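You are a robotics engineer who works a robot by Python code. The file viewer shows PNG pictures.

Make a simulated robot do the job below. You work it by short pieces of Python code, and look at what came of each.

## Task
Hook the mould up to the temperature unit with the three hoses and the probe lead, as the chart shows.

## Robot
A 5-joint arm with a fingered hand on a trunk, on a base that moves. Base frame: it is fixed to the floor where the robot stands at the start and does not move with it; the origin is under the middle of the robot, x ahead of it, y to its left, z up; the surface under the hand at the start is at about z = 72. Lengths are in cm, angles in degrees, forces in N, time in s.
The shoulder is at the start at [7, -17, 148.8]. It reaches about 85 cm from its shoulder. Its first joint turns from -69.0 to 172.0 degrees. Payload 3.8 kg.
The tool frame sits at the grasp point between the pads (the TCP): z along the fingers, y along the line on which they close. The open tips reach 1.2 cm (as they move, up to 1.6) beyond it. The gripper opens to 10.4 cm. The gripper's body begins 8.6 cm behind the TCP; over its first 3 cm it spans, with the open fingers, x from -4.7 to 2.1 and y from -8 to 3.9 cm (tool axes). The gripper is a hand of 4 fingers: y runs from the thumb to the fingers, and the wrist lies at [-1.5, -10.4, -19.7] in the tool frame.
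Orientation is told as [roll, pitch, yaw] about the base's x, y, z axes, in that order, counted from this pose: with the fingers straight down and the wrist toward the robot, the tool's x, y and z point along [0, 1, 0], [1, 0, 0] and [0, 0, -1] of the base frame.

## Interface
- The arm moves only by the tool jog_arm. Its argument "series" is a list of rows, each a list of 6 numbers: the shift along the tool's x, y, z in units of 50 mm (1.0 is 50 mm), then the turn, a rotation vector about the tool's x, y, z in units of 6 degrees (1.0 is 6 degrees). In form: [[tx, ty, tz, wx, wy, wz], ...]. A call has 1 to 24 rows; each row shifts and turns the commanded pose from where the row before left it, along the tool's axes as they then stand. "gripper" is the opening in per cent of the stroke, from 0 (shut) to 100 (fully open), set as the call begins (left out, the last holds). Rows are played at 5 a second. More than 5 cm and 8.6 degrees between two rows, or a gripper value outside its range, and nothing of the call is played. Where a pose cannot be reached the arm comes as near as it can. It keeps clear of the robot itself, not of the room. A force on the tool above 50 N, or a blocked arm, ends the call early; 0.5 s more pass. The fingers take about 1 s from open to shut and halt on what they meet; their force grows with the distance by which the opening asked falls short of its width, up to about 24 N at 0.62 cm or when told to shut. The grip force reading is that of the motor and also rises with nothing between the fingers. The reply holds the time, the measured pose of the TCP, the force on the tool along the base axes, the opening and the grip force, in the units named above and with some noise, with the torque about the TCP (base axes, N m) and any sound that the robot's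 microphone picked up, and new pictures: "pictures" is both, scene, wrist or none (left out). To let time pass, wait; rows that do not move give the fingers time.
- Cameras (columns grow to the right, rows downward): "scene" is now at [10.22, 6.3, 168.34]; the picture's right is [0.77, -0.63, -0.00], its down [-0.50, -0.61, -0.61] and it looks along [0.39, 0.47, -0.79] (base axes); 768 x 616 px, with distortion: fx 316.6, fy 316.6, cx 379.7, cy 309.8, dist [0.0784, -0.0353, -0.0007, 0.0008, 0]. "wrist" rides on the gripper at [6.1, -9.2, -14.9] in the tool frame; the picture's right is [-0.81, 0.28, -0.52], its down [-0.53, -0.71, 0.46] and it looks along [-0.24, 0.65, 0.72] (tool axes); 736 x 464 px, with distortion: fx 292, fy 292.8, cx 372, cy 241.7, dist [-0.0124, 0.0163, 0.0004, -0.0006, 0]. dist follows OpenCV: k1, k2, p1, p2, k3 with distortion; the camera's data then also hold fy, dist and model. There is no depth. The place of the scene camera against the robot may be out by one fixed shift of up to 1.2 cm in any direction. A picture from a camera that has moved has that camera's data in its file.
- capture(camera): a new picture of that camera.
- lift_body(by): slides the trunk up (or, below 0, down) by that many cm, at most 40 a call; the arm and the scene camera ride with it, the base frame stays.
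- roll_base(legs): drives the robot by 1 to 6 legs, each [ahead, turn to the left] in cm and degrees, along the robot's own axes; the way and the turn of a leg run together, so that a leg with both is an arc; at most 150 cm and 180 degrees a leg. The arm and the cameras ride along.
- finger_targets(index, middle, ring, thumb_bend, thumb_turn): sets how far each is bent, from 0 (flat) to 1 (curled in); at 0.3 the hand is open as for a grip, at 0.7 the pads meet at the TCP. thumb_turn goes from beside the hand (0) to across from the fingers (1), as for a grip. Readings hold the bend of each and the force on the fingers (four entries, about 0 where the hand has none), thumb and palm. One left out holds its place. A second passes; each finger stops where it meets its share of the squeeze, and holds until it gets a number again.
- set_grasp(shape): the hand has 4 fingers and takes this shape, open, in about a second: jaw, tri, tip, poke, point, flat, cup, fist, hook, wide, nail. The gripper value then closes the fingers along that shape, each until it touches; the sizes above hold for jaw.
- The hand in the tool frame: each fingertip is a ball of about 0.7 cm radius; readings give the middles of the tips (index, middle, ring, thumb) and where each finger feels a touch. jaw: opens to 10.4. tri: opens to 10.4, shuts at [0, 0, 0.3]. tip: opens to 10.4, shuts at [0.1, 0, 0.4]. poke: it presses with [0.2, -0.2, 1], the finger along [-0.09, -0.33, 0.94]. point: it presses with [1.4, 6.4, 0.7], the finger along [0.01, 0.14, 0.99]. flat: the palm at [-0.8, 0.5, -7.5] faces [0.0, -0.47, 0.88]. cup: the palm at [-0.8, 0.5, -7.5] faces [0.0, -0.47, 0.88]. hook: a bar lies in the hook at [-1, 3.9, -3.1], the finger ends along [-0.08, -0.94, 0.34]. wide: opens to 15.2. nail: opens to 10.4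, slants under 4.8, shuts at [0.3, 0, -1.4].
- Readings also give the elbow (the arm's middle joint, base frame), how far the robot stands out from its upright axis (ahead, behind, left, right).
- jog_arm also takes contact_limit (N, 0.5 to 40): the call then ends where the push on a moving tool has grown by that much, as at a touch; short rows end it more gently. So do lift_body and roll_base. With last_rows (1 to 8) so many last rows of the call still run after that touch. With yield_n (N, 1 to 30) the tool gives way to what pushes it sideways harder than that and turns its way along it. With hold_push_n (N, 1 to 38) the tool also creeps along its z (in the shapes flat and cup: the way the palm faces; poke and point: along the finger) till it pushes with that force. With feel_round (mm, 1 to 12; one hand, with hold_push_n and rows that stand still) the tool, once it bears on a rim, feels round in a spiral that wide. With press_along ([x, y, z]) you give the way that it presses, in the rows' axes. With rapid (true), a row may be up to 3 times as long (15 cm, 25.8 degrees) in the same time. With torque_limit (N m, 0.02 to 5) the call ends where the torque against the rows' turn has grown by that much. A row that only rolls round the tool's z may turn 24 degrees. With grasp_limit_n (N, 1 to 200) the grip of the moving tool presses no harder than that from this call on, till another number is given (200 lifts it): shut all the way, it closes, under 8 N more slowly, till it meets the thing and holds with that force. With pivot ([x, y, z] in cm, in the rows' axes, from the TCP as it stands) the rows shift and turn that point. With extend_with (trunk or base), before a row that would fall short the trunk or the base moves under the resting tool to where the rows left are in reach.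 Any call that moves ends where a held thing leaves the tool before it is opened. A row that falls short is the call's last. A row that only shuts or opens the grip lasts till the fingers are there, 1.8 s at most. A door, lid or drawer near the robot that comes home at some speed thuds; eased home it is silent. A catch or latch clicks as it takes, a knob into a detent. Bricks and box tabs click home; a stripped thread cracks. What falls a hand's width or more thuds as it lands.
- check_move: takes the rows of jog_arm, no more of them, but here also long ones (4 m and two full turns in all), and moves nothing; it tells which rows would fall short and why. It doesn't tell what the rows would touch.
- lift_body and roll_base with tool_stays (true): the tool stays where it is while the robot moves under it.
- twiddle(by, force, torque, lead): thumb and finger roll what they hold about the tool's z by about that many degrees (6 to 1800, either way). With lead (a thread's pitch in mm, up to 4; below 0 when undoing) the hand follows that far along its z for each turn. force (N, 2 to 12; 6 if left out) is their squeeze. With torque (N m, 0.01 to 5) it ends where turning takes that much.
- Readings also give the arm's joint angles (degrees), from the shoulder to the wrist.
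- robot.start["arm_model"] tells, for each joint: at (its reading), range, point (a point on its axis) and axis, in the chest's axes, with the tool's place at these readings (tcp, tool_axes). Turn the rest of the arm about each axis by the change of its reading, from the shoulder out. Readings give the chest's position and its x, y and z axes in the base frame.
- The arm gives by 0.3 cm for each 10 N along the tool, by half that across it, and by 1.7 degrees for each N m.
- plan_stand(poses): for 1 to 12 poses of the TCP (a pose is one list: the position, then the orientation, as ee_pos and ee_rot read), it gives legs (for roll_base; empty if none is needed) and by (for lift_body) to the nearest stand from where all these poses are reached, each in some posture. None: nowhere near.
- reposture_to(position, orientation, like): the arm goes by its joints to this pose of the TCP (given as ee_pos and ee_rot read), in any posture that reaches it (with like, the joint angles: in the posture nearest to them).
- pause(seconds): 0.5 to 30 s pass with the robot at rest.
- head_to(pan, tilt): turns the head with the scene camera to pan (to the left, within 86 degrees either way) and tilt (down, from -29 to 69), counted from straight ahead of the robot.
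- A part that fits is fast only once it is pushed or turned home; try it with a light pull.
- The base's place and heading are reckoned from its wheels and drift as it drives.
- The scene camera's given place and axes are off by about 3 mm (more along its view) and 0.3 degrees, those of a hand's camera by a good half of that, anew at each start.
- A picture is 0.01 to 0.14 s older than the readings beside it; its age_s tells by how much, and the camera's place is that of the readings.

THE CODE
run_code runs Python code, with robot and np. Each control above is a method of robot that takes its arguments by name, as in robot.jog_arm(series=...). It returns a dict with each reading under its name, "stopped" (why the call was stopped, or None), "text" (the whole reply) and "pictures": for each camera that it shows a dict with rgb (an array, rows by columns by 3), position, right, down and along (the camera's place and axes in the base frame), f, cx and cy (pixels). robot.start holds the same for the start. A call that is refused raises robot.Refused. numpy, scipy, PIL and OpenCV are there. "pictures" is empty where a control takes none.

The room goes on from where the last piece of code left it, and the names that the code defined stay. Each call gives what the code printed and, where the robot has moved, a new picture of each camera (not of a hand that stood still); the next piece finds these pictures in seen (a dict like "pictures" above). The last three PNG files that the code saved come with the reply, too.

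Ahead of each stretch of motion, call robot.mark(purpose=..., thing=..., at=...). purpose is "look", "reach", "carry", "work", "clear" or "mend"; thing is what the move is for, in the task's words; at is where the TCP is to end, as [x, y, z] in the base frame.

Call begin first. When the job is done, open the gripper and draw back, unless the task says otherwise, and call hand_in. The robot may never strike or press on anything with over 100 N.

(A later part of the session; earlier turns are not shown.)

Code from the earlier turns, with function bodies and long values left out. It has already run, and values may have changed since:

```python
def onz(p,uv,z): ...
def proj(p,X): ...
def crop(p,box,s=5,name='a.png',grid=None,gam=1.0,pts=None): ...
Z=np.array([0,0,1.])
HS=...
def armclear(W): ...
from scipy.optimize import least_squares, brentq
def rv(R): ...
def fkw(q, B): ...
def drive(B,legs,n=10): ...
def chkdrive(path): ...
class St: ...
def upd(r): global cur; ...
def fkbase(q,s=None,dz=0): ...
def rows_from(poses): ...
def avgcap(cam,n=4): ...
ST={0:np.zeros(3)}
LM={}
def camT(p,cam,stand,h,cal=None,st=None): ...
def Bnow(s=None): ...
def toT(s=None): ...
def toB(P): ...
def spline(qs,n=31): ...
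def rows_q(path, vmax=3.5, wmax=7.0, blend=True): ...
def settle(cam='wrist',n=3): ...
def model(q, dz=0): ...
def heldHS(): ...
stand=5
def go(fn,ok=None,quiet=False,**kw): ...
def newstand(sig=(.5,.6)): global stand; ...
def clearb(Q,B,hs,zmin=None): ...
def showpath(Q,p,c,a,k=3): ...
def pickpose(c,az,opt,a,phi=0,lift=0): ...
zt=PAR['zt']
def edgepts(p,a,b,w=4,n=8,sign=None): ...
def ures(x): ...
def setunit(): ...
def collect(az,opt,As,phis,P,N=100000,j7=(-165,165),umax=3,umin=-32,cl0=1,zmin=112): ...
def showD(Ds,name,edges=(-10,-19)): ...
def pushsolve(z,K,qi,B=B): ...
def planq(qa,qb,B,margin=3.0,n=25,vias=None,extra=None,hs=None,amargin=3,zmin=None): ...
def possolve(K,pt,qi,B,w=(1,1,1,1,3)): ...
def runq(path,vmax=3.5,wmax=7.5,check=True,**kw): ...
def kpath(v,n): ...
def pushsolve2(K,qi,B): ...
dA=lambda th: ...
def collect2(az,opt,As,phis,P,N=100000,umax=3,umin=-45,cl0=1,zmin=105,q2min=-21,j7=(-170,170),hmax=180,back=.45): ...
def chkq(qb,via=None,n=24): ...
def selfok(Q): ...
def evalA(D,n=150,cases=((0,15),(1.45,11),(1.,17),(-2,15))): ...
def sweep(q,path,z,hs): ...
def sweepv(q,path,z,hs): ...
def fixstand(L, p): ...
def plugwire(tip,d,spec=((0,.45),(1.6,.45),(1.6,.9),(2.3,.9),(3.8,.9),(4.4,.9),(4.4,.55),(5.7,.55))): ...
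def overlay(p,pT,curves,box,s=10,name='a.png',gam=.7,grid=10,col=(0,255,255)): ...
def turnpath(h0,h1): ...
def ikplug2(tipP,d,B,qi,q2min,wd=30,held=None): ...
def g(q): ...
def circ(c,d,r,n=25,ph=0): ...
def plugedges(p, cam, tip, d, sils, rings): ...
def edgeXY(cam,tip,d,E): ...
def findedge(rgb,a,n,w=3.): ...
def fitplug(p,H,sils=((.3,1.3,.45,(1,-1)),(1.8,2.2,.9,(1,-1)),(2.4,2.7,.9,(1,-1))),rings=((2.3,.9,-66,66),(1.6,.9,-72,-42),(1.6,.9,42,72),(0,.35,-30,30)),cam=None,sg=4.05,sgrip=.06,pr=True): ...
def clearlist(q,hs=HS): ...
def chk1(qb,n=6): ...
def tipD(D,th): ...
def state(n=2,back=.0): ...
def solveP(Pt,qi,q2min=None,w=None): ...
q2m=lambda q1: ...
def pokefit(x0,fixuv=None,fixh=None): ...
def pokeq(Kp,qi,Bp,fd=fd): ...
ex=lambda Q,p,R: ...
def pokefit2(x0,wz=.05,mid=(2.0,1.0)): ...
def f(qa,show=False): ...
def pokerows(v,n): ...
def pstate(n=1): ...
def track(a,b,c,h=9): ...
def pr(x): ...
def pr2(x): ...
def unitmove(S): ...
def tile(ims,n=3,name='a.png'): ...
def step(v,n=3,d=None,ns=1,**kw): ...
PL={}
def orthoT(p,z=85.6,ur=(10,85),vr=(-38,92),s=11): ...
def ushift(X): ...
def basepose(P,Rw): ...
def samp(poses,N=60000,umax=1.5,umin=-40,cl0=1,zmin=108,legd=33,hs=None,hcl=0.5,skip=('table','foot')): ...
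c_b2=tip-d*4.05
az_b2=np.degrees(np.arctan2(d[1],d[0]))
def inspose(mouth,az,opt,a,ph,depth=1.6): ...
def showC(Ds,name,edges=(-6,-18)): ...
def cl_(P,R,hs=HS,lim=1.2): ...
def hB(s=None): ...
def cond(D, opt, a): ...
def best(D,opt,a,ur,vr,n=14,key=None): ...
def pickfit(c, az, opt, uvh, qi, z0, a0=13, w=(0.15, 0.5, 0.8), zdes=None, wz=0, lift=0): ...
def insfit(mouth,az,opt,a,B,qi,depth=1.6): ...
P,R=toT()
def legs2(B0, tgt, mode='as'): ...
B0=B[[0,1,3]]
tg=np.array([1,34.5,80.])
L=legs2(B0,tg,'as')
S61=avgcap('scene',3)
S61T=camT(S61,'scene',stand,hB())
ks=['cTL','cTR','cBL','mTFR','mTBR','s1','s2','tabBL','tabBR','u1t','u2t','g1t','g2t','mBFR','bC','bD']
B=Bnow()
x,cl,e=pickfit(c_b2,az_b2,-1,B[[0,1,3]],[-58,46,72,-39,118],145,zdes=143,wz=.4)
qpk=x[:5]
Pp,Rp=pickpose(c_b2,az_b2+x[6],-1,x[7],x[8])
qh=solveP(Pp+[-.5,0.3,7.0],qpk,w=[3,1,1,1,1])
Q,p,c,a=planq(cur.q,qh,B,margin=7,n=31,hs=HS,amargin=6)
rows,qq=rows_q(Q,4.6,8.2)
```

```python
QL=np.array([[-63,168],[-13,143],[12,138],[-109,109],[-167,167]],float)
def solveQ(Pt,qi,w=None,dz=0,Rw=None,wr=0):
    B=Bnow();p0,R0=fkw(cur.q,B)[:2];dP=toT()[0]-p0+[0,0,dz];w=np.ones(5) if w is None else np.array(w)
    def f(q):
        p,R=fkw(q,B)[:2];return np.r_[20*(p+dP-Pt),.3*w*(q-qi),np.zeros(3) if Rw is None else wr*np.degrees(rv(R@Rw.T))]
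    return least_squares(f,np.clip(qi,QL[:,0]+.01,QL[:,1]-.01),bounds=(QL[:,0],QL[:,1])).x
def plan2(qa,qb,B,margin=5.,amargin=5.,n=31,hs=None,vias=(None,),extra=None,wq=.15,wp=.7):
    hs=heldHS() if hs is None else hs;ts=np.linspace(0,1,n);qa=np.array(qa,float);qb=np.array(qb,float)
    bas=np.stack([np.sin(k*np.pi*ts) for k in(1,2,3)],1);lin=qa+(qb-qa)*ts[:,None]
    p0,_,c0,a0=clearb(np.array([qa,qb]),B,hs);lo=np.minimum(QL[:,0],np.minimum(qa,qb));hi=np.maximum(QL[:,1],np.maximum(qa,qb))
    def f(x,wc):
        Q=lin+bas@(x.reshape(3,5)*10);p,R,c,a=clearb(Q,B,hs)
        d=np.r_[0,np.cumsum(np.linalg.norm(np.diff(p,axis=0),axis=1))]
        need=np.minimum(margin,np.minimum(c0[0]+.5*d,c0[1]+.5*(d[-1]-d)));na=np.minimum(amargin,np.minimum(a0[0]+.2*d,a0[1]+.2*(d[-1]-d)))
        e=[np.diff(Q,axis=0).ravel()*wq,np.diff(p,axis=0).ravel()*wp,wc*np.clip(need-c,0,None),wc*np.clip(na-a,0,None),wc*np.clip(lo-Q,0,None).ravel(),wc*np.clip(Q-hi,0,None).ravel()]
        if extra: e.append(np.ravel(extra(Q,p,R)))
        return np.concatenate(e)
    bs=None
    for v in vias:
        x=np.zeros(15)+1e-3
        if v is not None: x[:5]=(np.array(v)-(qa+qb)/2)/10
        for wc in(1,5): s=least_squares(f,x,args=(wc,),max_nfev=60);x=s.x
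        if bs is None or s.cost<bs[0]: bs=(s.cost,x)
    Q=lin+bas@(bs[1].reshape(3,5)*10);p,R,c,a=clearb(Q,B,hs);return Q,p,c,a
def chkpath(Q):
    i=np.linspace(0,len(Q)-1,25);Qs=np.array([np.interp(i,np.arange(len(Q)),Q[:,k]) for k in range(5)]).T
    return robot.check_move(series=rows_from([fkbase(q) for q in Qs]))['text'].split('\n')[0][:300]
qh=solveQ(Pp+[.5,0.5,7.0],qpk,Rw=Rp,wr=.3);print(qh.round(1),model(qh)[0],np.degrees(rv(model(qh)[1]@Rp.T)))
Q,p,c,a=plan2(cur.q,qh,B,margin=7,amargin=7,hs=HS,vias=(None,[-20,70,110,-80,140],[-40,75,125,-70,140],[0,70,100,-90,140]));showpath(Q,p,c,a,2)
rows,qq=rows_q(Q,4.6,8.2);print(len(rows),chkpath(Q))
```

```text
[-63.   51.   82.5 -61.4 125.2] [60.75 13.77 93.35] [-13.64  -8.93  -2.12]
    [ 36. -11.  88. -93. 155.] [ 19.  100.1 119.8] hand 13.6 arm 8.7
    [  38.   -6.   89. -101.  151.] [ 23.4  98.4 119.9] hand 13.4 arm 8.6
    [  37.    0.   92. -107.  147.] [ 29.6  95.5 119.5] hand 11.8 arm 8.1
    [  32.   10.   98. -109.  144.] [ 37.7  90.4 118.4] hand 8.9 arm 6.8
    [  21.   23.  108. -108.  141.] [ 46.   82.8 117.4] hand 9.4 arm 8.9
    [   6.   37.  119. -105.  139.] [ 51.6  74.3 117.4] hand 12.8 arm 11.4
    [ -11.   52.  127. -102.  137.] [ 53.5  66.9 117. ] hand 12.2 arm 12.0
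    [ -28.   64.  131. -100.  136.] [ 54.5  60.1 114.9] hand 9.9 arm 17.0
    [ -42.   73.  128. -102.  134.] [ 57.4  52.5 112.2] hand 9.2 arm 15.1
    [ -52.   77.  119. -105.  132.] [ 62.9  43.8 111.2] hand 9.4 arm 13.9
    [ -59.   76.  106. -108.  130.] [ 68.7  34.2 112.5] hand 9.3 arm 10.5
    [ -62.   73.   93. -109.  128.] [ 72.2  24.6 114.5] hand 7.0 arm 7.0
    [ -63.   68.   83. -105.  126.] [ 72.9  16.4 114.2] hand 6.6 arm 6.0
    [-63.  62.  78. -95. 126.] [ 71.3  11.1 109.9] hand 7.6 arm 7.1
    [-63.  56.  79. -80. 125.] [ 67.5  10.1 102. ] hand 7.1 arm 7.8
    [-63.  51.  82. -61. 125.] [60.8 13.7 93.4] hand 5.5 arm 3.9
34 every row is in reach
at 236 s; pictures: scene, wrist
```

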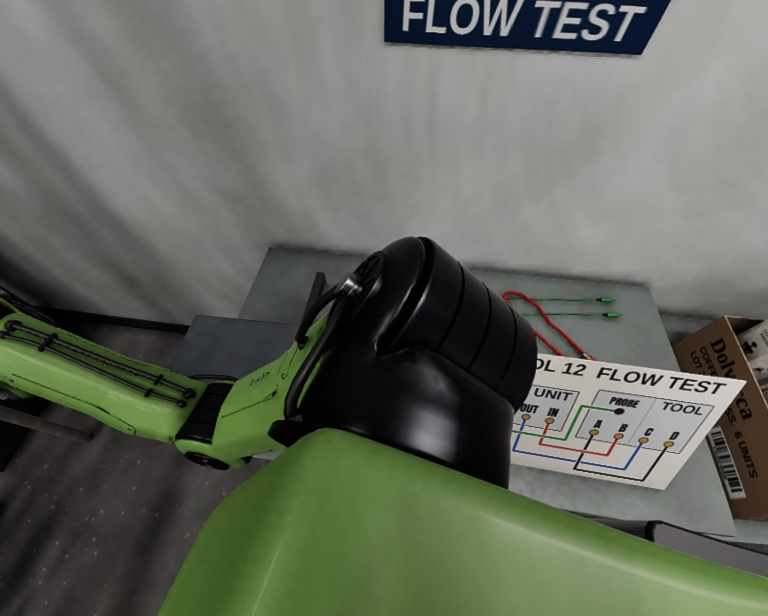

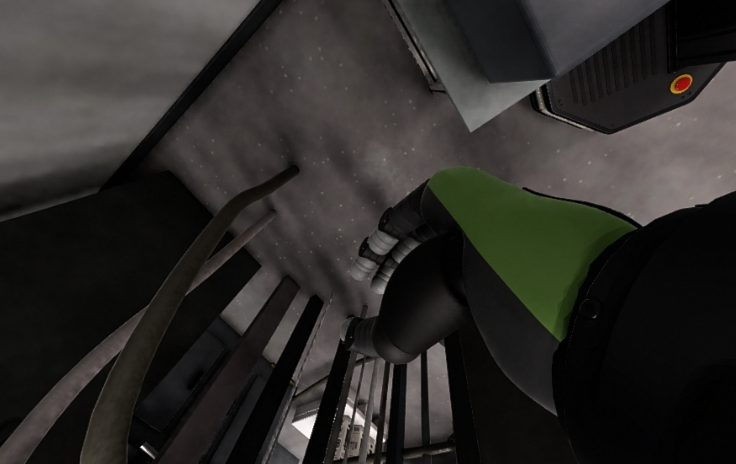

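```python
Q,p,c,a=plan2(cur.q,qh,B,margin=6,amargin=5,hs=HS,vias=([-28,64,131,-100,136],));showpath(Q,p,c,a,3)
rows,qq=rows_q(Q,4.6,8.2);t=chkpath(Q);print(len(rows),t);assert 'every row' in t and c.min()>4 and a.min()>3.5
k=len(rows)//2
r=go('jog_arm',series=rows[:k],gripper=33,quiet=True);print(cur.q-qq[k],Bnow())
assert np.abs(cur.q-qq[k]).max()<4
r=go('jog_arm',series=rows[k:]);print(cur.q-qq[-1],Bnow(),toT()[0])
W62=settle();W62T=camT(W62,'wrist',stand,0)
overlay(W62,W62T,plugwire(*PL['b2'])+plugwire(*PL['b1']),(240,240,440,420),6,'a.png',gam=.8)
```

```text
[ 36. -11.  88. -93. 155.] [ 19.  100.1 119.8] hand 13.6 arm 8.7
    [ 26.  -1. 105. -99. 155.] [ 28.4  93.2 119.3] hand 9.7 arm 5.0
    [  13.   13.  120. -103.  155.] [ 37.3  82.8 117.4] hand 6.6 arm 8.5
    [  -5.   33.  131. -105.  153.] [ 44.6  70.5 115. ] hand 6.7 arm 8.0
    [ -25.   53.  134. -106.  152.] [ 50.4  59.4 113. ] hand 8.1 arm 10.9
    [ -43.   67.  127. -103.  154.] [ 57.   50.3 110.4] hand 7.5 arm 14.1
    [-55.  72. 111. -98. 158.] [ 65.   40.3 108. ] hand 6.8 arm 11.0
    [-61.  69.  94. -91. 160.] [ 71.2  28.3 106.6] hand 6.0 arm 6.1
    [-63.  62.  82. -82. 156.] [ 71.7  17.3 104.1] hand 6.0 arm 6.0
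    [-63.  56.  79. -72. 144.] [67.4 12.5 99. ] hand 6.0 arm 7.4
    [-63.  51.  82. -61. 125.] [60.8 13.7 93.4] hand 5.5 arm 3.9
30 every row is in reach
[ 0.08 -0.05  0.09 -0.07 -0.16] [  1.21  34.07 148.32  79.52]
[jog_arm] stopped None; time_s 243.0; ee_pos [55.98, 27.33, 93.36]; ee_rot [-23.8, -12.3, 0.4]; force [-0.7, -0.3, 0.0]; torque [-0.02, 0.01, 0.02]
finger_gap 3.44; gripper_force 0.1; finger forces [0.0, 0.0, 0.0, 0.0, 0.0, 0.1]
fingertips [[0.82, 2.37, 0.4], [-0.91, 2.37, 0.43], [-2.49, -0.72, -5.53], [0.04, -2.47, 0.25]]
joint angles [-62.9, 51.0, 0.0, 82.5, 0.0, -61.5, 125.0]; chest position [-6.63, 32.79, 148.32]; 
  >> joints allow a turn about the tool's z of: [0.0, 0.0]
[ 0.1   0.02  0.02 -0.1  -0.15] [  1.25  34.02 148.32  79.51] [60.75 13.81 93.36]
at 243 s; pictures: scene, wrist, a.png
```

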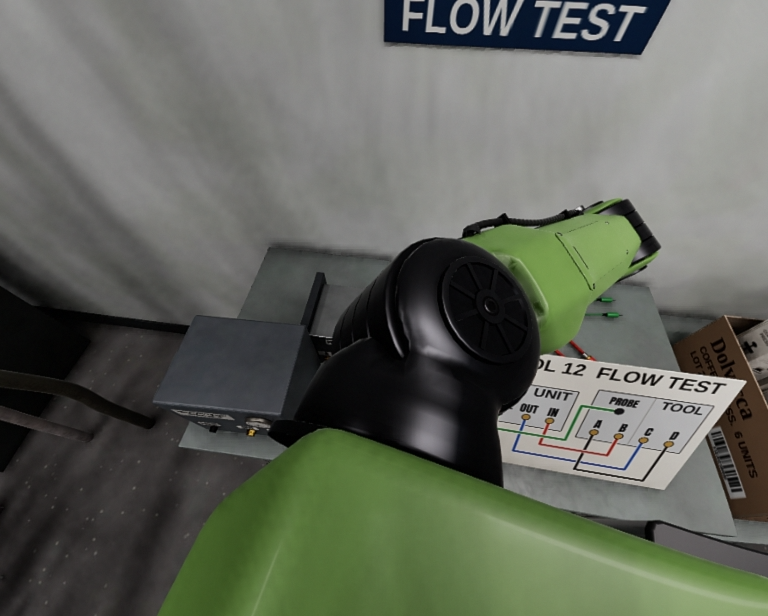

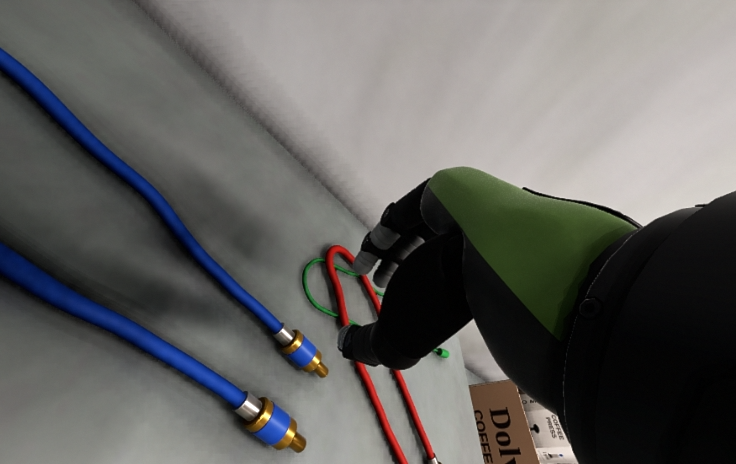

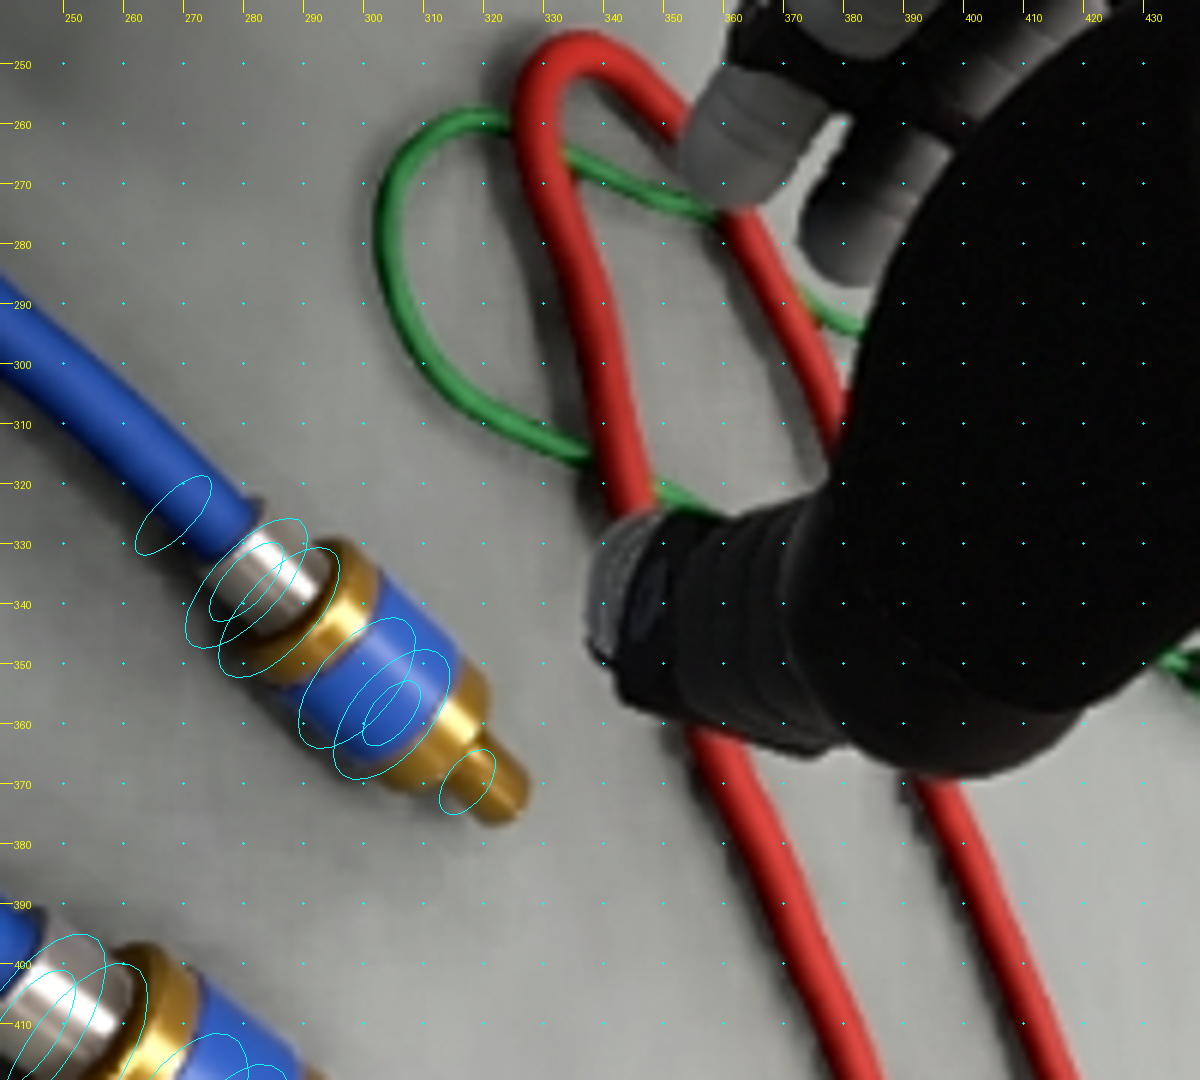

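```python
SILH=((.3,1.4,.45,(1,-1)),(1.8,2.2,.9,(1,-1)),(2.5,3.6,.9,(1,-1)),(3.95,4.25,.9,(1,-1)),(4.8,5.5,.55,(1,-1)))
RINGH=((2.3,.9,-60,60),(3.8,.9,-60,60))
def fittab(p,cam,tip,d,sils=SILH,rings=RINGH,ws=(4,2.5,1.5),sz=.15,sp=1.,s0=3.):
    az0=np.degrees(np.arctan2(d[1],d[0]));c0=tip-d*s0;x=np.zeros(5)
    def mk(x):
        dd=dA(az0+x[3])*np.cos(np.radians(x[4]))+Z*np.sin(np.radians(x[4]));return c0+x[:3]+dd*s0,dd
    for w in ws:
        E=plugedges(p,cam,*mk(x),sils,rings);a,n=edgeXY(cam,*mk(x),E);uv,st=findedge(p['rgb'],a,n,w);wt=np.clip(st/15,0,1)
        def f(x):
            a,n=edgeXY(cam,*mk(x),E);return np.r_[((uv-a)*n).sum(1)*wt/.4,x[2]/sz*3,x[4]/sp*3]
        s=least_squares(f,x,loss='soft_l1');x=s.x
    t,dd=mk(x);print('tip',t.round(2),'az %.1f pitch %.1f'%(az0+x[3],x[4]),'rms %.2f'%(.4*np.sqrt((s.fun[:-2]**2).mean())),len(E))
    return t,dd,uv
t_=onz(W62T,(323.5,373),86.0);f_=onz(W62T,(277,329.5),86.0);d_=(t_-f_)/np.linalg.norm(t_-f_);print(t_,f_,np.linalg.norm(t_-f_))
tb2,db2,uv=fittab(W62,W62T,(t_+f_)/2+d_*2.85,d_)
im1=overlay(W62,W62T,plugwire(tb2,db2),(260,310,340,390),11,None,gam=.8)
t_=onz(W62T,(300.5,447),86.0);f_=onz(W62T,(241,400),86.0);d_=(t_-f_)/np.linalg.norm(t_-f_);print(t_,f_,np.linalg.norm(t_-f_))
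tb1,db1,uv=fittab(W62,W62T,(t_+f_)/2+d_*2.85,d_)
im2=overlay(W62,W62T,plugwire(tb1,db1),(228,382,308,462),11,None,gam=.8);tile([im1,im2],2)
```

```text
[58.76  8.66 86.  ] [60.7  13.97 86.  ] 5.654449962636573
tip [58.04 10.58 87.8 ] az -108.2 pitch -0.7 rms 0.85 124
[53.89 10.41 86.  ] [56.   15.65 86.  ] 5.651705223053793
tip [53.92 10.46 86.18] az -111.9 pitch 2.9 rms 0.50 124
at 243 s; pictures: a.png
```

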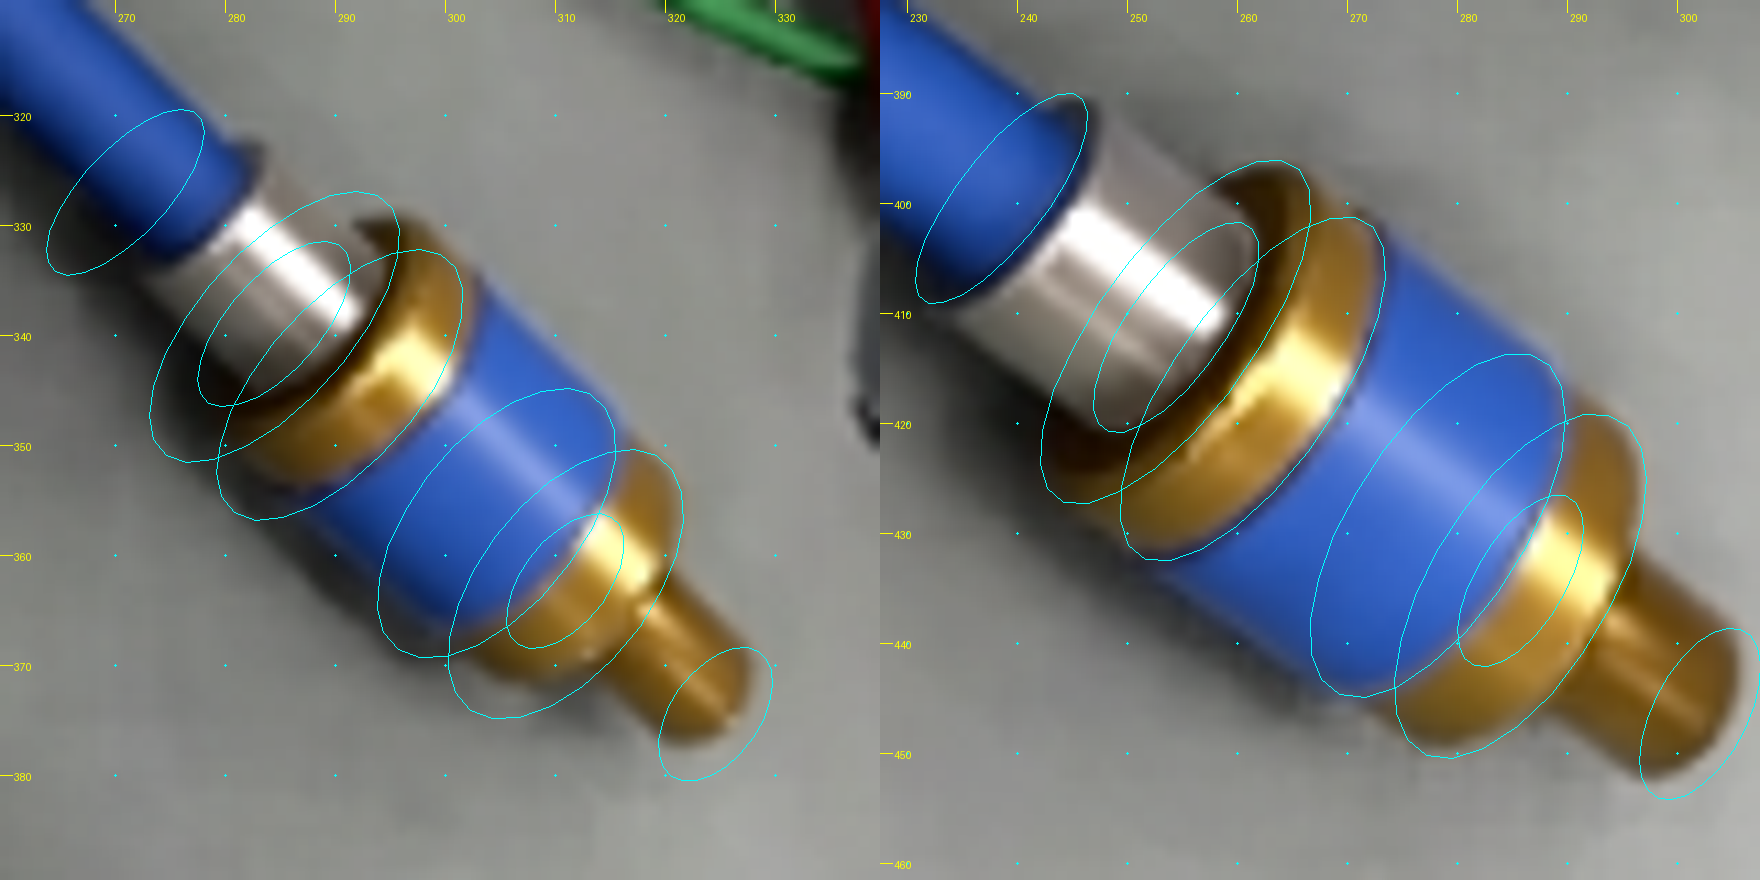

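```python
t_=onz(W62T,(323.5,373),86.0);f_=onz(W62T,(277,329.5),86.0);d_=(t_-f_)/np.linalg.norm(t_-f_)
ST[stand][:2]+=np.array([.13,.7]);W62T=camT(W62,'wrist',stand,0);tb2=t_+[.13,.7,0];db2=d_
overlay(W62,W62T,plugwire(tb2,db2),(260,310,340,390),11,'a.png',gam=.8)
def prepick(tip,d,opt,qi,sg=4.05,a0=13,zdes=None,wz=0,w=(.15,.5,.8),lift=0,da0=0):
    B=Bnow();p0,R0=fkw(cur.q,B)[:2];Pm,Rm=toT();dP=Pm-p0;dR=Rm@R0.T;c=tip-d*sg;az=np.degrees(np.arctan2(d[1],d[0]))
    def f(x):
        P,Rw=pickpose(c,az+x[6],opt,x[7],x[8],lift);p,R=fkw(x[:5],[B[0],B[1],x[5],B[3]])[:2]
        return np.r_[20*(p+dP-P),400*rv(dR@R@Rw.T),w[0]*(x[6]-da0),w[1]*(x[7]-a0),w[2]*x[8],wz*(x[5]-(zdes or 0)),3*np.clip(QL[:,0]-x[:5],0,None),3*np.clip(x[:5]-QL[:,1],0,None)]
    s=least_squares(f,np.r_[qi,zdes or B[2]-3,0,a0,0]);x=s.x
    print('q',x[:5].round(1),'trunk %.2f (drop %.2f) da %.1f a %.1f phi %.1f'%(x[5],B[2]-x[5],*x[6:]),'arm cl %.1f'%armclear(fkw(x[:5],[B[0],B[1],x[5],B[3]])[2][None])[0],'err %.3f'%(np.linalg.norm(s.fun[:6])/20))
    return x[:5],B[2]-x[5],x
qpk,drop,x=prepick(tb2,db2,-1,qpk,zdes=144,wz=.3,da0=5,a0=13)
pth=spline([cur.q,qpk],11);print([model(q)[0].round(1).tolist() for q in pth[::2]])
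r=runq(pth,2.2,5)
W63=settle();W63T=camT(W63,'wrist',stand,0);print(toT()[0],model(qpk)[0])
overlay(W63,W63T,plugwire(tb2,db2),(290,270,400,380),9,'b.png',gam=.8)
```

```text
q [-63.   48.4  70.9 -33.8 127. ] trunk 145.44 (drop 2.88) da 7.5 a 12.8 phi 0.2 arm cl 4.1 err 0.001
[[61.1, 14.4, 93.4], [61.1, 14.2, 92.4], [61.0, 13.9, 91.5], [60.8, 13.7, 90.6], [60.6, 13.5, 89.9], [60.3, 13.2, 89.3]]
rows 5
stopped None; time_s 244.4; ee_pos [55.45, 25.86, 89.18]; ee_rot [-12.5, -0.2, 0.9]; force [-0.3, 0.5, 0.2]; torque [0.02, -0.01, 0.03]
finger_gap 3.44; gripper_force 0.2; finger forces [0.1, 0.1, 0.1, 0.1, 0.0, 0.1]
fingertips [[0.82, 2.37, 0.4], [-0.91, 2.37, 0.43], [-2.49, -0.72, -5.53], [0.04, -2.47, 0.25]]
joint angles [-62.7, 48.2, 0.0, 70.5, 0.0, -33.6, 126.8]; chest position [-6.63, 32.79, 148.32]; 
  >> joints allow a turn about the tool's z of: [0.0, 0.0]
q err [ 0.3  -0.21 -0.44  0.23 -0.16]
[60.36 13.32 89.16] [60.34 13.39 89.28]
at 244 s; pictures: scene, wrist, a.png, b.png
```

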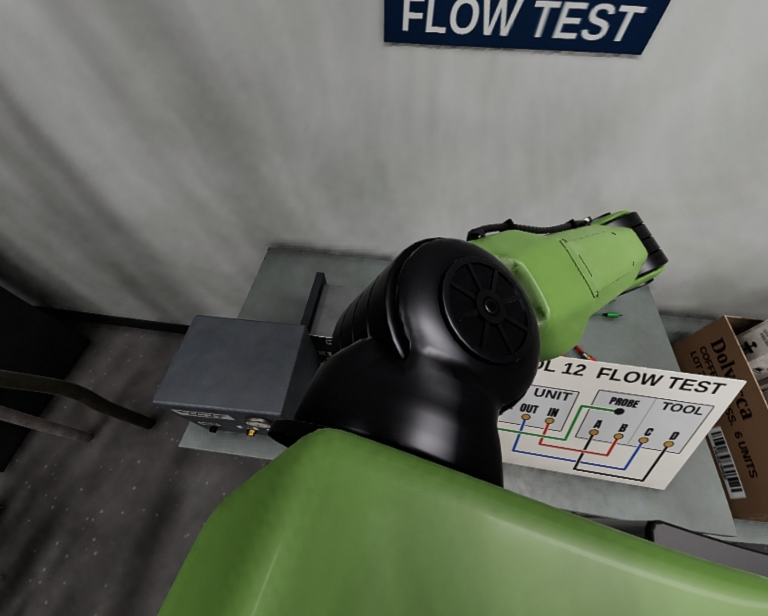

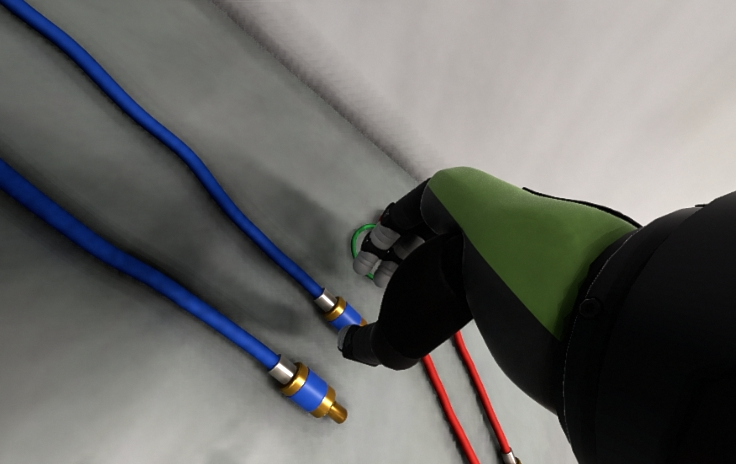

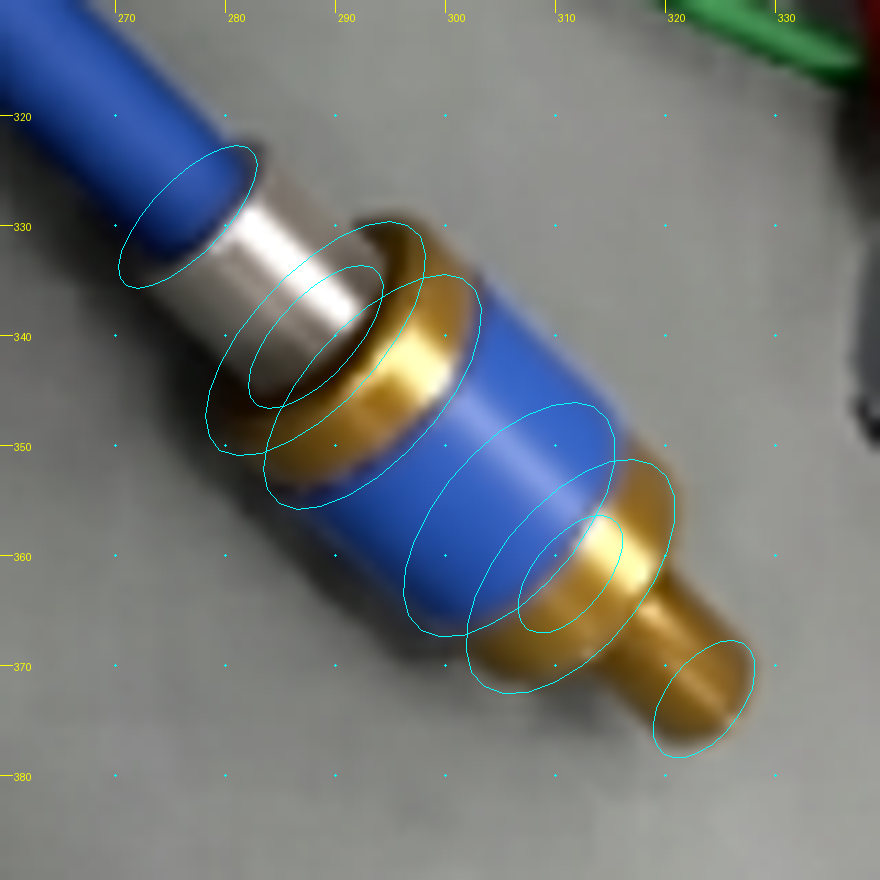

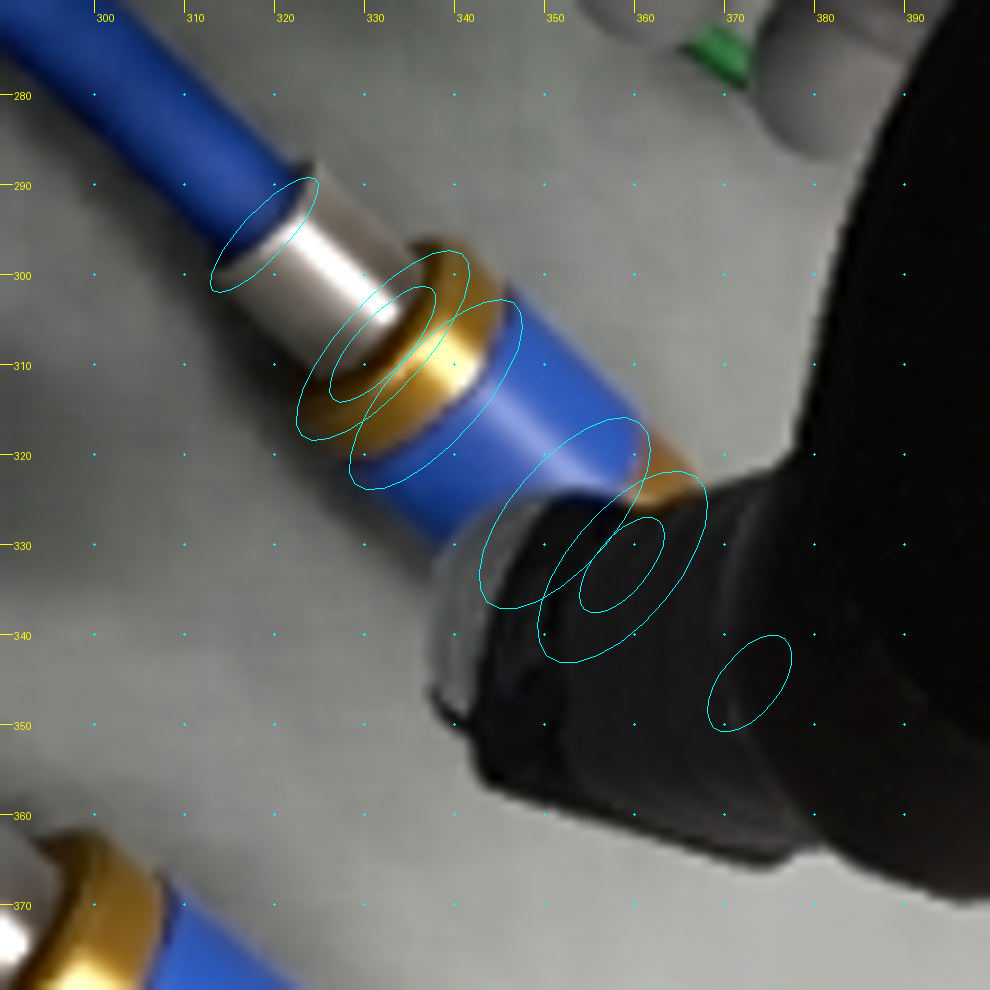

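```python
def drawE(im,box,s,uv,col=(255,0,255)):
    from PIL import ImageDraw
    d=ImageDraw.Draw(im)
    for x in (uv-box[:2]+.5)*s: d.ellipse([x[0]-1.5,x[1]-1.5,x[0]+1.5,x[1]+1.5],fill=col)
    return im
E=plugedges(W63,W63T,tb2,db2,((3,3,.9,(1,-1)),),());print(edgeXY(W63T,tb2,db2,E)[0])
ims=[]
for p_,pT_,sil,box in((W62,W62T,((.3,1.2,.45,(1,-1)),(1.8,3.6,.9,(1,)),),(260,310,340,390)),(W63,W63T,((1.9,4.2,.9,(1,)),),(300,275,380,355))):
    sg_=1 if edgeXY(pT_,tb2,db2,[('s',3,.9,1)])[0][0,1]<edgeXY(pT_,tb2,db2,[('s',3,.9,-1)])[0][0,1] else -1
    sil=tuple((a,b,c,(sg_,) if len(d)==1 else d) for a,b,c,d in sil)
    t_,d_,uv=fittab(p_,pT_,tb2,db2,sils=sil,rings=((3.8,.9,-54,54),)+(((2.3,.9,-54,54),) if p_ is W62 else ()),ws=(3,1.5,1.2),sz=.002,sp=.02)
    ims.append(drawE(overlay(p_,pT_,plugwire(t_,d_),box,11,None,gam=.8),np.array(box),11,uv))
tile(ims,2)
P,R=toT();Pf=P-[0,0,drop-.12];print('rear edge in tool',R.T@(t_-d_*4.4-Pf),'d',R.T@d_)
```

```text
[[336.99 330.44]
 [354.34 310.53]]
Traceback (most recent call last):
  File "code196", line 9, in <module>
    sg_=1 if edgeXY(pT_,tb2,db2,[('s',3,.9,1)])[0][0,1]<edgeXY(pT_,tb2,db2,[('s',3,.9,-1)])[0][0,1] else -1
             ~~~~~~^^^^^^^^^^^^^^^^^^^^^^^^^^^^
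  File "code120", line 15, in edgeXY
    a=proj(cam,np.array(X));n=proj(cam,np.array(X2))-a;return a,n/np.linalg.norm(n,axis=1)[:,None]
                                                                  ~~~~~~~~~~~~~~^^^^^^^^^^
numpy.exceptions.AxisError: axis 1 is out of bounds for array of dimension 1
at 244 s; pictures: none, as the robot has not moved
```

```python
ims=[]
for p_,pT_,sil,box in((W62,W62T,((.3,1.2,.45,(1,-1)),(1.8,3.6,.9,(-1,)),),(260,310,340,390)),(W63,W63T,((1.9,4.2,.9,(-1,)),),(300,275,380,355))):
    t_,d_,uv=fittab(p_,pT_,tb2,db2,sils=sil,rings=((3.8,.9,-54,54),)+(((2.3,.9,-54,54),) if p_ is W62 else ()),ws=(3,1.5,1.2),sz=.002,sp=.02)
    ims.append(drawE(overlay(p_,pT_,plugwire(t_,d_),box,11,None,gam=.8),np.array(box),11,uv))
tile(ims,2)
P,R=toT();Pf=P-[0,0,drop-.12];print('rear edge in tool',R.T@(t_-d_*4.4-Pf),'d',R.T@d_,Pf)
```

```text
tip [58.93  9.36 86.  ] az -110.9 pitch 0.0 rms 0.48 77
tip [59.    9.54 86.  ] az -110.2 pitch 0.0 rms 0.25 43
rear edge in tool [0.46 0.08 0.31] d [-0.97 -0.13  0.22] [60.36 13.32 86.41]
at 244 s; pictures: a.png
```

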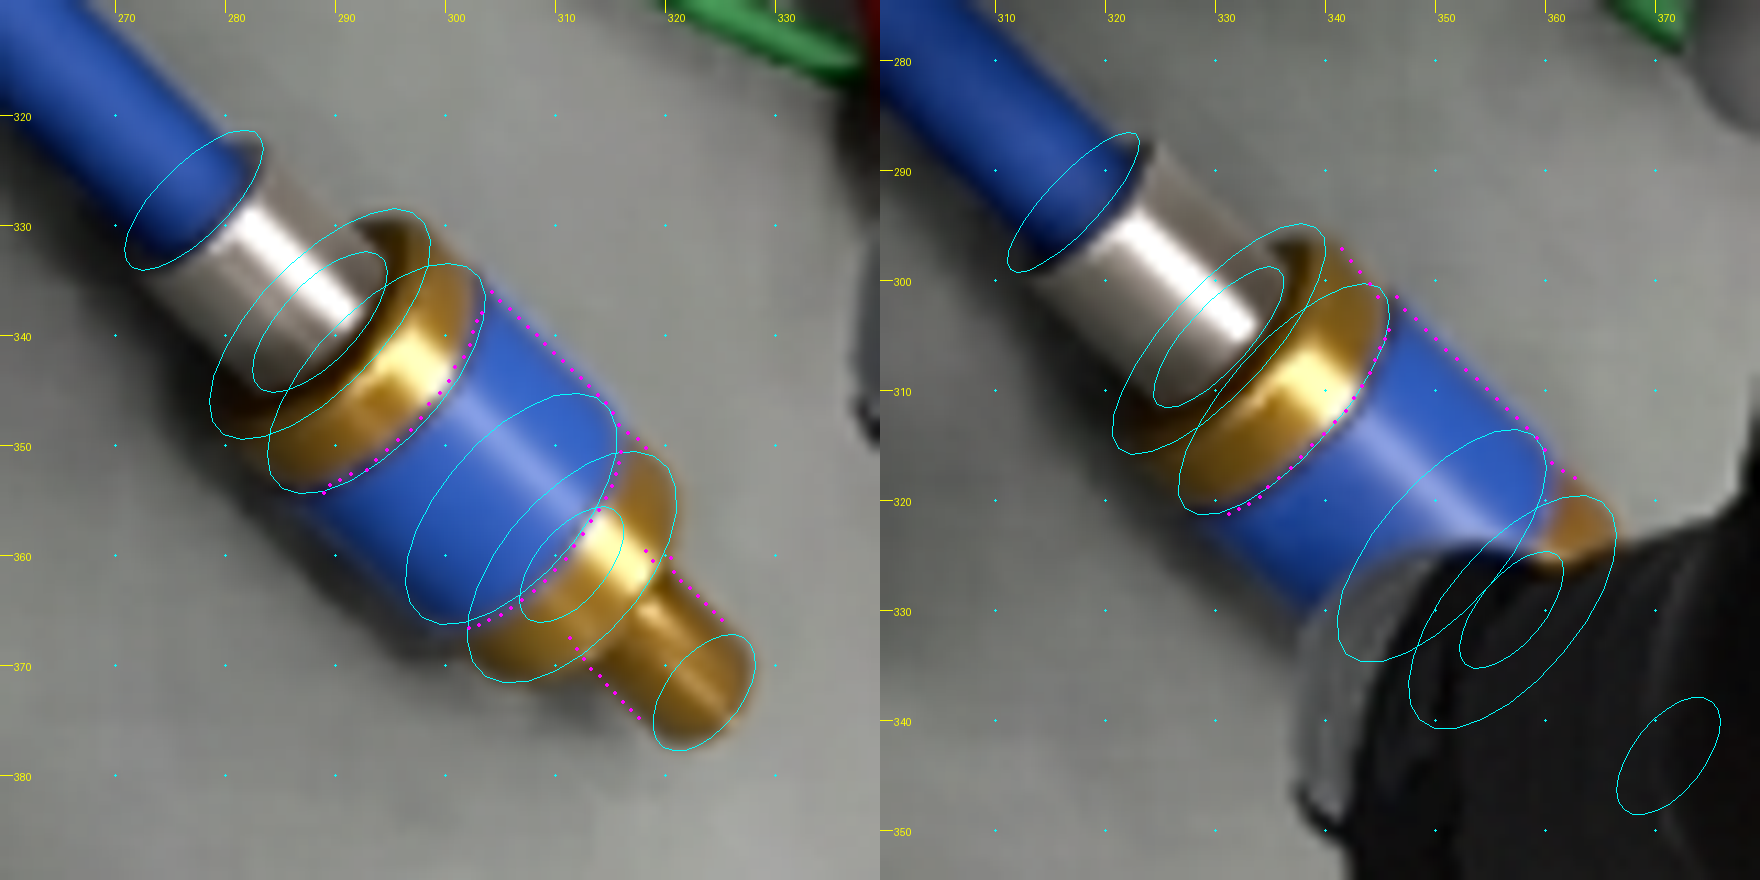

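```python
r=go('lift_body',by=-2.72,contact_limit=2,ok='')
W64=settle();W64T=camT(W64,'wrist',stand,0);P,R=toT();print(P,P[2]-zt,r['touch'])
t_,d_,uv=fittab(W64,W64T,t_,d_,sils=((3.0,4.2,.9,(-1,)),(4.9,5.6,.55,(1,-1))),rings=((3.8,.9,-54,54),),ws=(2.5,1.5,1.2),sz=.002,sp=.02)
print('rear edge in tool',R.T@(t_-d_*4.4-P),'d',R.T@d_)
box=(320,260,410,350);drawE(overlay(W64,W64T,plugwire(t_,d_),box,11,None,gam=.8),np.array(box),11,uv).save('a.png')
```

```text
[lift_body] stopped None; time_s 246.7; ee_pos [55.39, 25.81, 86.53]; ee_rot [-12.6, -0.3, 0.9]; force [0.2, 0.2, 0.4]; torque [0.05, -0.04, 0.03]
finger_gap 3.44; gripper_force 0.0; finger forces [0.3, 0.0, 0.0, 0.0, 0.0, 0.0]
fingertips [[0.82, 2.37, 0.4], [-0.91, 2.37, 0.43], [-2.49, -0.72, -5.53], [0.04, -2.47, 0.25]]
joint angles [-62.2, 47.9, 0.0, 70.1, 0.0, -33.6, 126.4]; chest position [-6.7, 32.78, 145.79]; 
  >> touch: [[1.26, 2.55, 1.22], -, -, -]
[60.09 13.27 86.68] 1.5643541859839587 [[1.26, 2.55, 1.22], None, None, None]
tip [58.82  9.38 86.  ] az -110.9 pitch -0.0 rms 0.31 48
rear edge in tool [0.43 0.24 0.6 ] d [-0.97 -0.14  0.22]
at 247 s; pictures: scene, wrist, a.png
```

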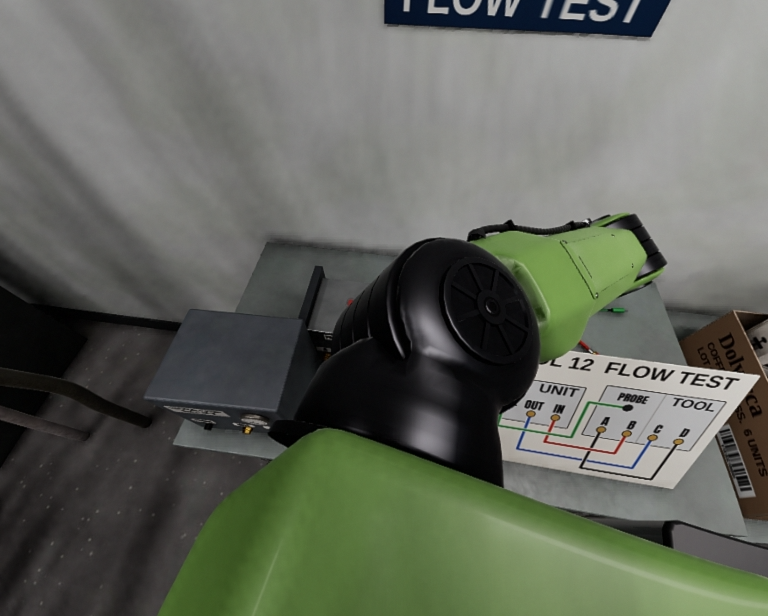

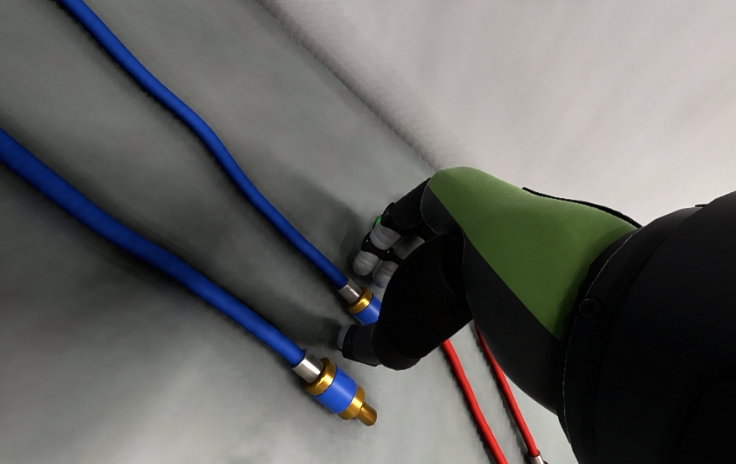

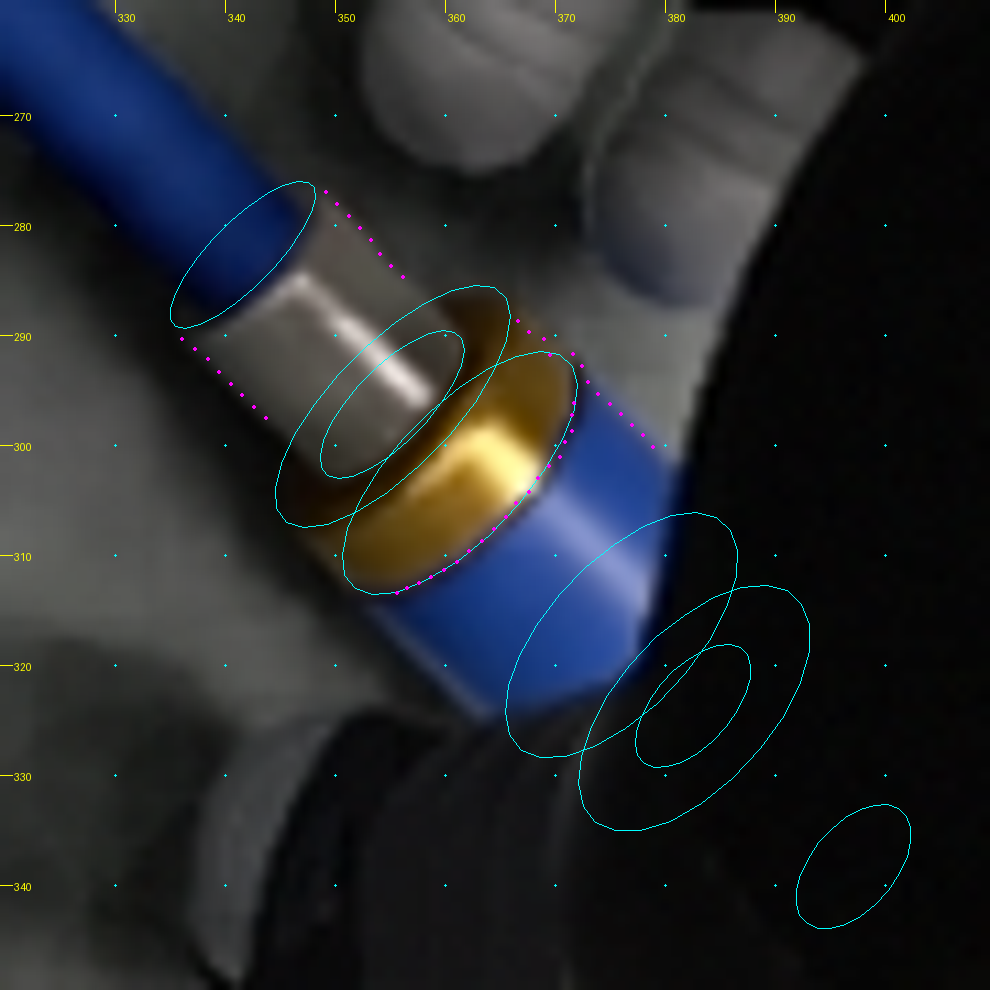

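```python
r=go('jog_arm',series=[[0]*6],gripper=0,grasp_limit_n=8)
W65=settle();W65T=camT(W65,'wrist',stand,0);P,R=toT();print(P,r['touch'])
t_,d_,uv=fittab(W65,W65T,t_,d_,sils=((3.0,4.2,.9,(-1,)),(4.9,5.6,.55,(1,-1))),rings=((3.8,.9,-54,54),),ws=(3.5,1.5,1.2),sz=.002,sp=.02)
print('rear edge in tool',R.T@(t_-d_*4.4-P),'d',R.T@d_)
box=(320,260,410,350);drawE(overlay(W65,W65T,plugwire(t_,d_),box,11,None,gam=.7),np.array(box),11,uv).save('a.png')
```

```text
[jog_arm] stopped None; time_s 248.0; ee_pos [55.43, 25.85, 86.57]; ee_rot [-12.6, -0.3, 0.9]; force [0.3, -0.4, 2.2]; torque [-0.01, -0.02, 0.02]
finger_gap 1.36; gripper_force 0.7; finger forces [2.1, 0.0, 0.0, 0.0, 0.4, 0.1]
fingertips [[0.92, 1.1, 0.41], [-0.87, 1.25, 0.32], [-2.49, -0.72, -5.53], [-0.01, -1.81, 0.29]]
joint angles [-62.2, 48.0, 0.0, 70.1, 0.0, -33.6, 126.4]; chest position [-6.7, 32.79, 145.79]; 
  >> mean force: [0.35, 0.34, 0.74]
  >> touch: [[1.2, 1.03, 0.94], -, -, [-0.14, -1.09, 0.39]]
  >> joints allow a turn about the tool's z of: [0.0, 0.0]
[60.14 13.29 86.73] [[1.2, 1.03, 0.94], None, None, [-0.14, -1.09, 0.39]]
tip [58.12  9.6  86.  ] az -120.5 pitch -0.0 rms 0.84 48
rear edge in tool [0.31 0.18 0.67] d [-0.93 -0.3   0.21]
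at 248 s; pictures: scene, wrist, a.png
```

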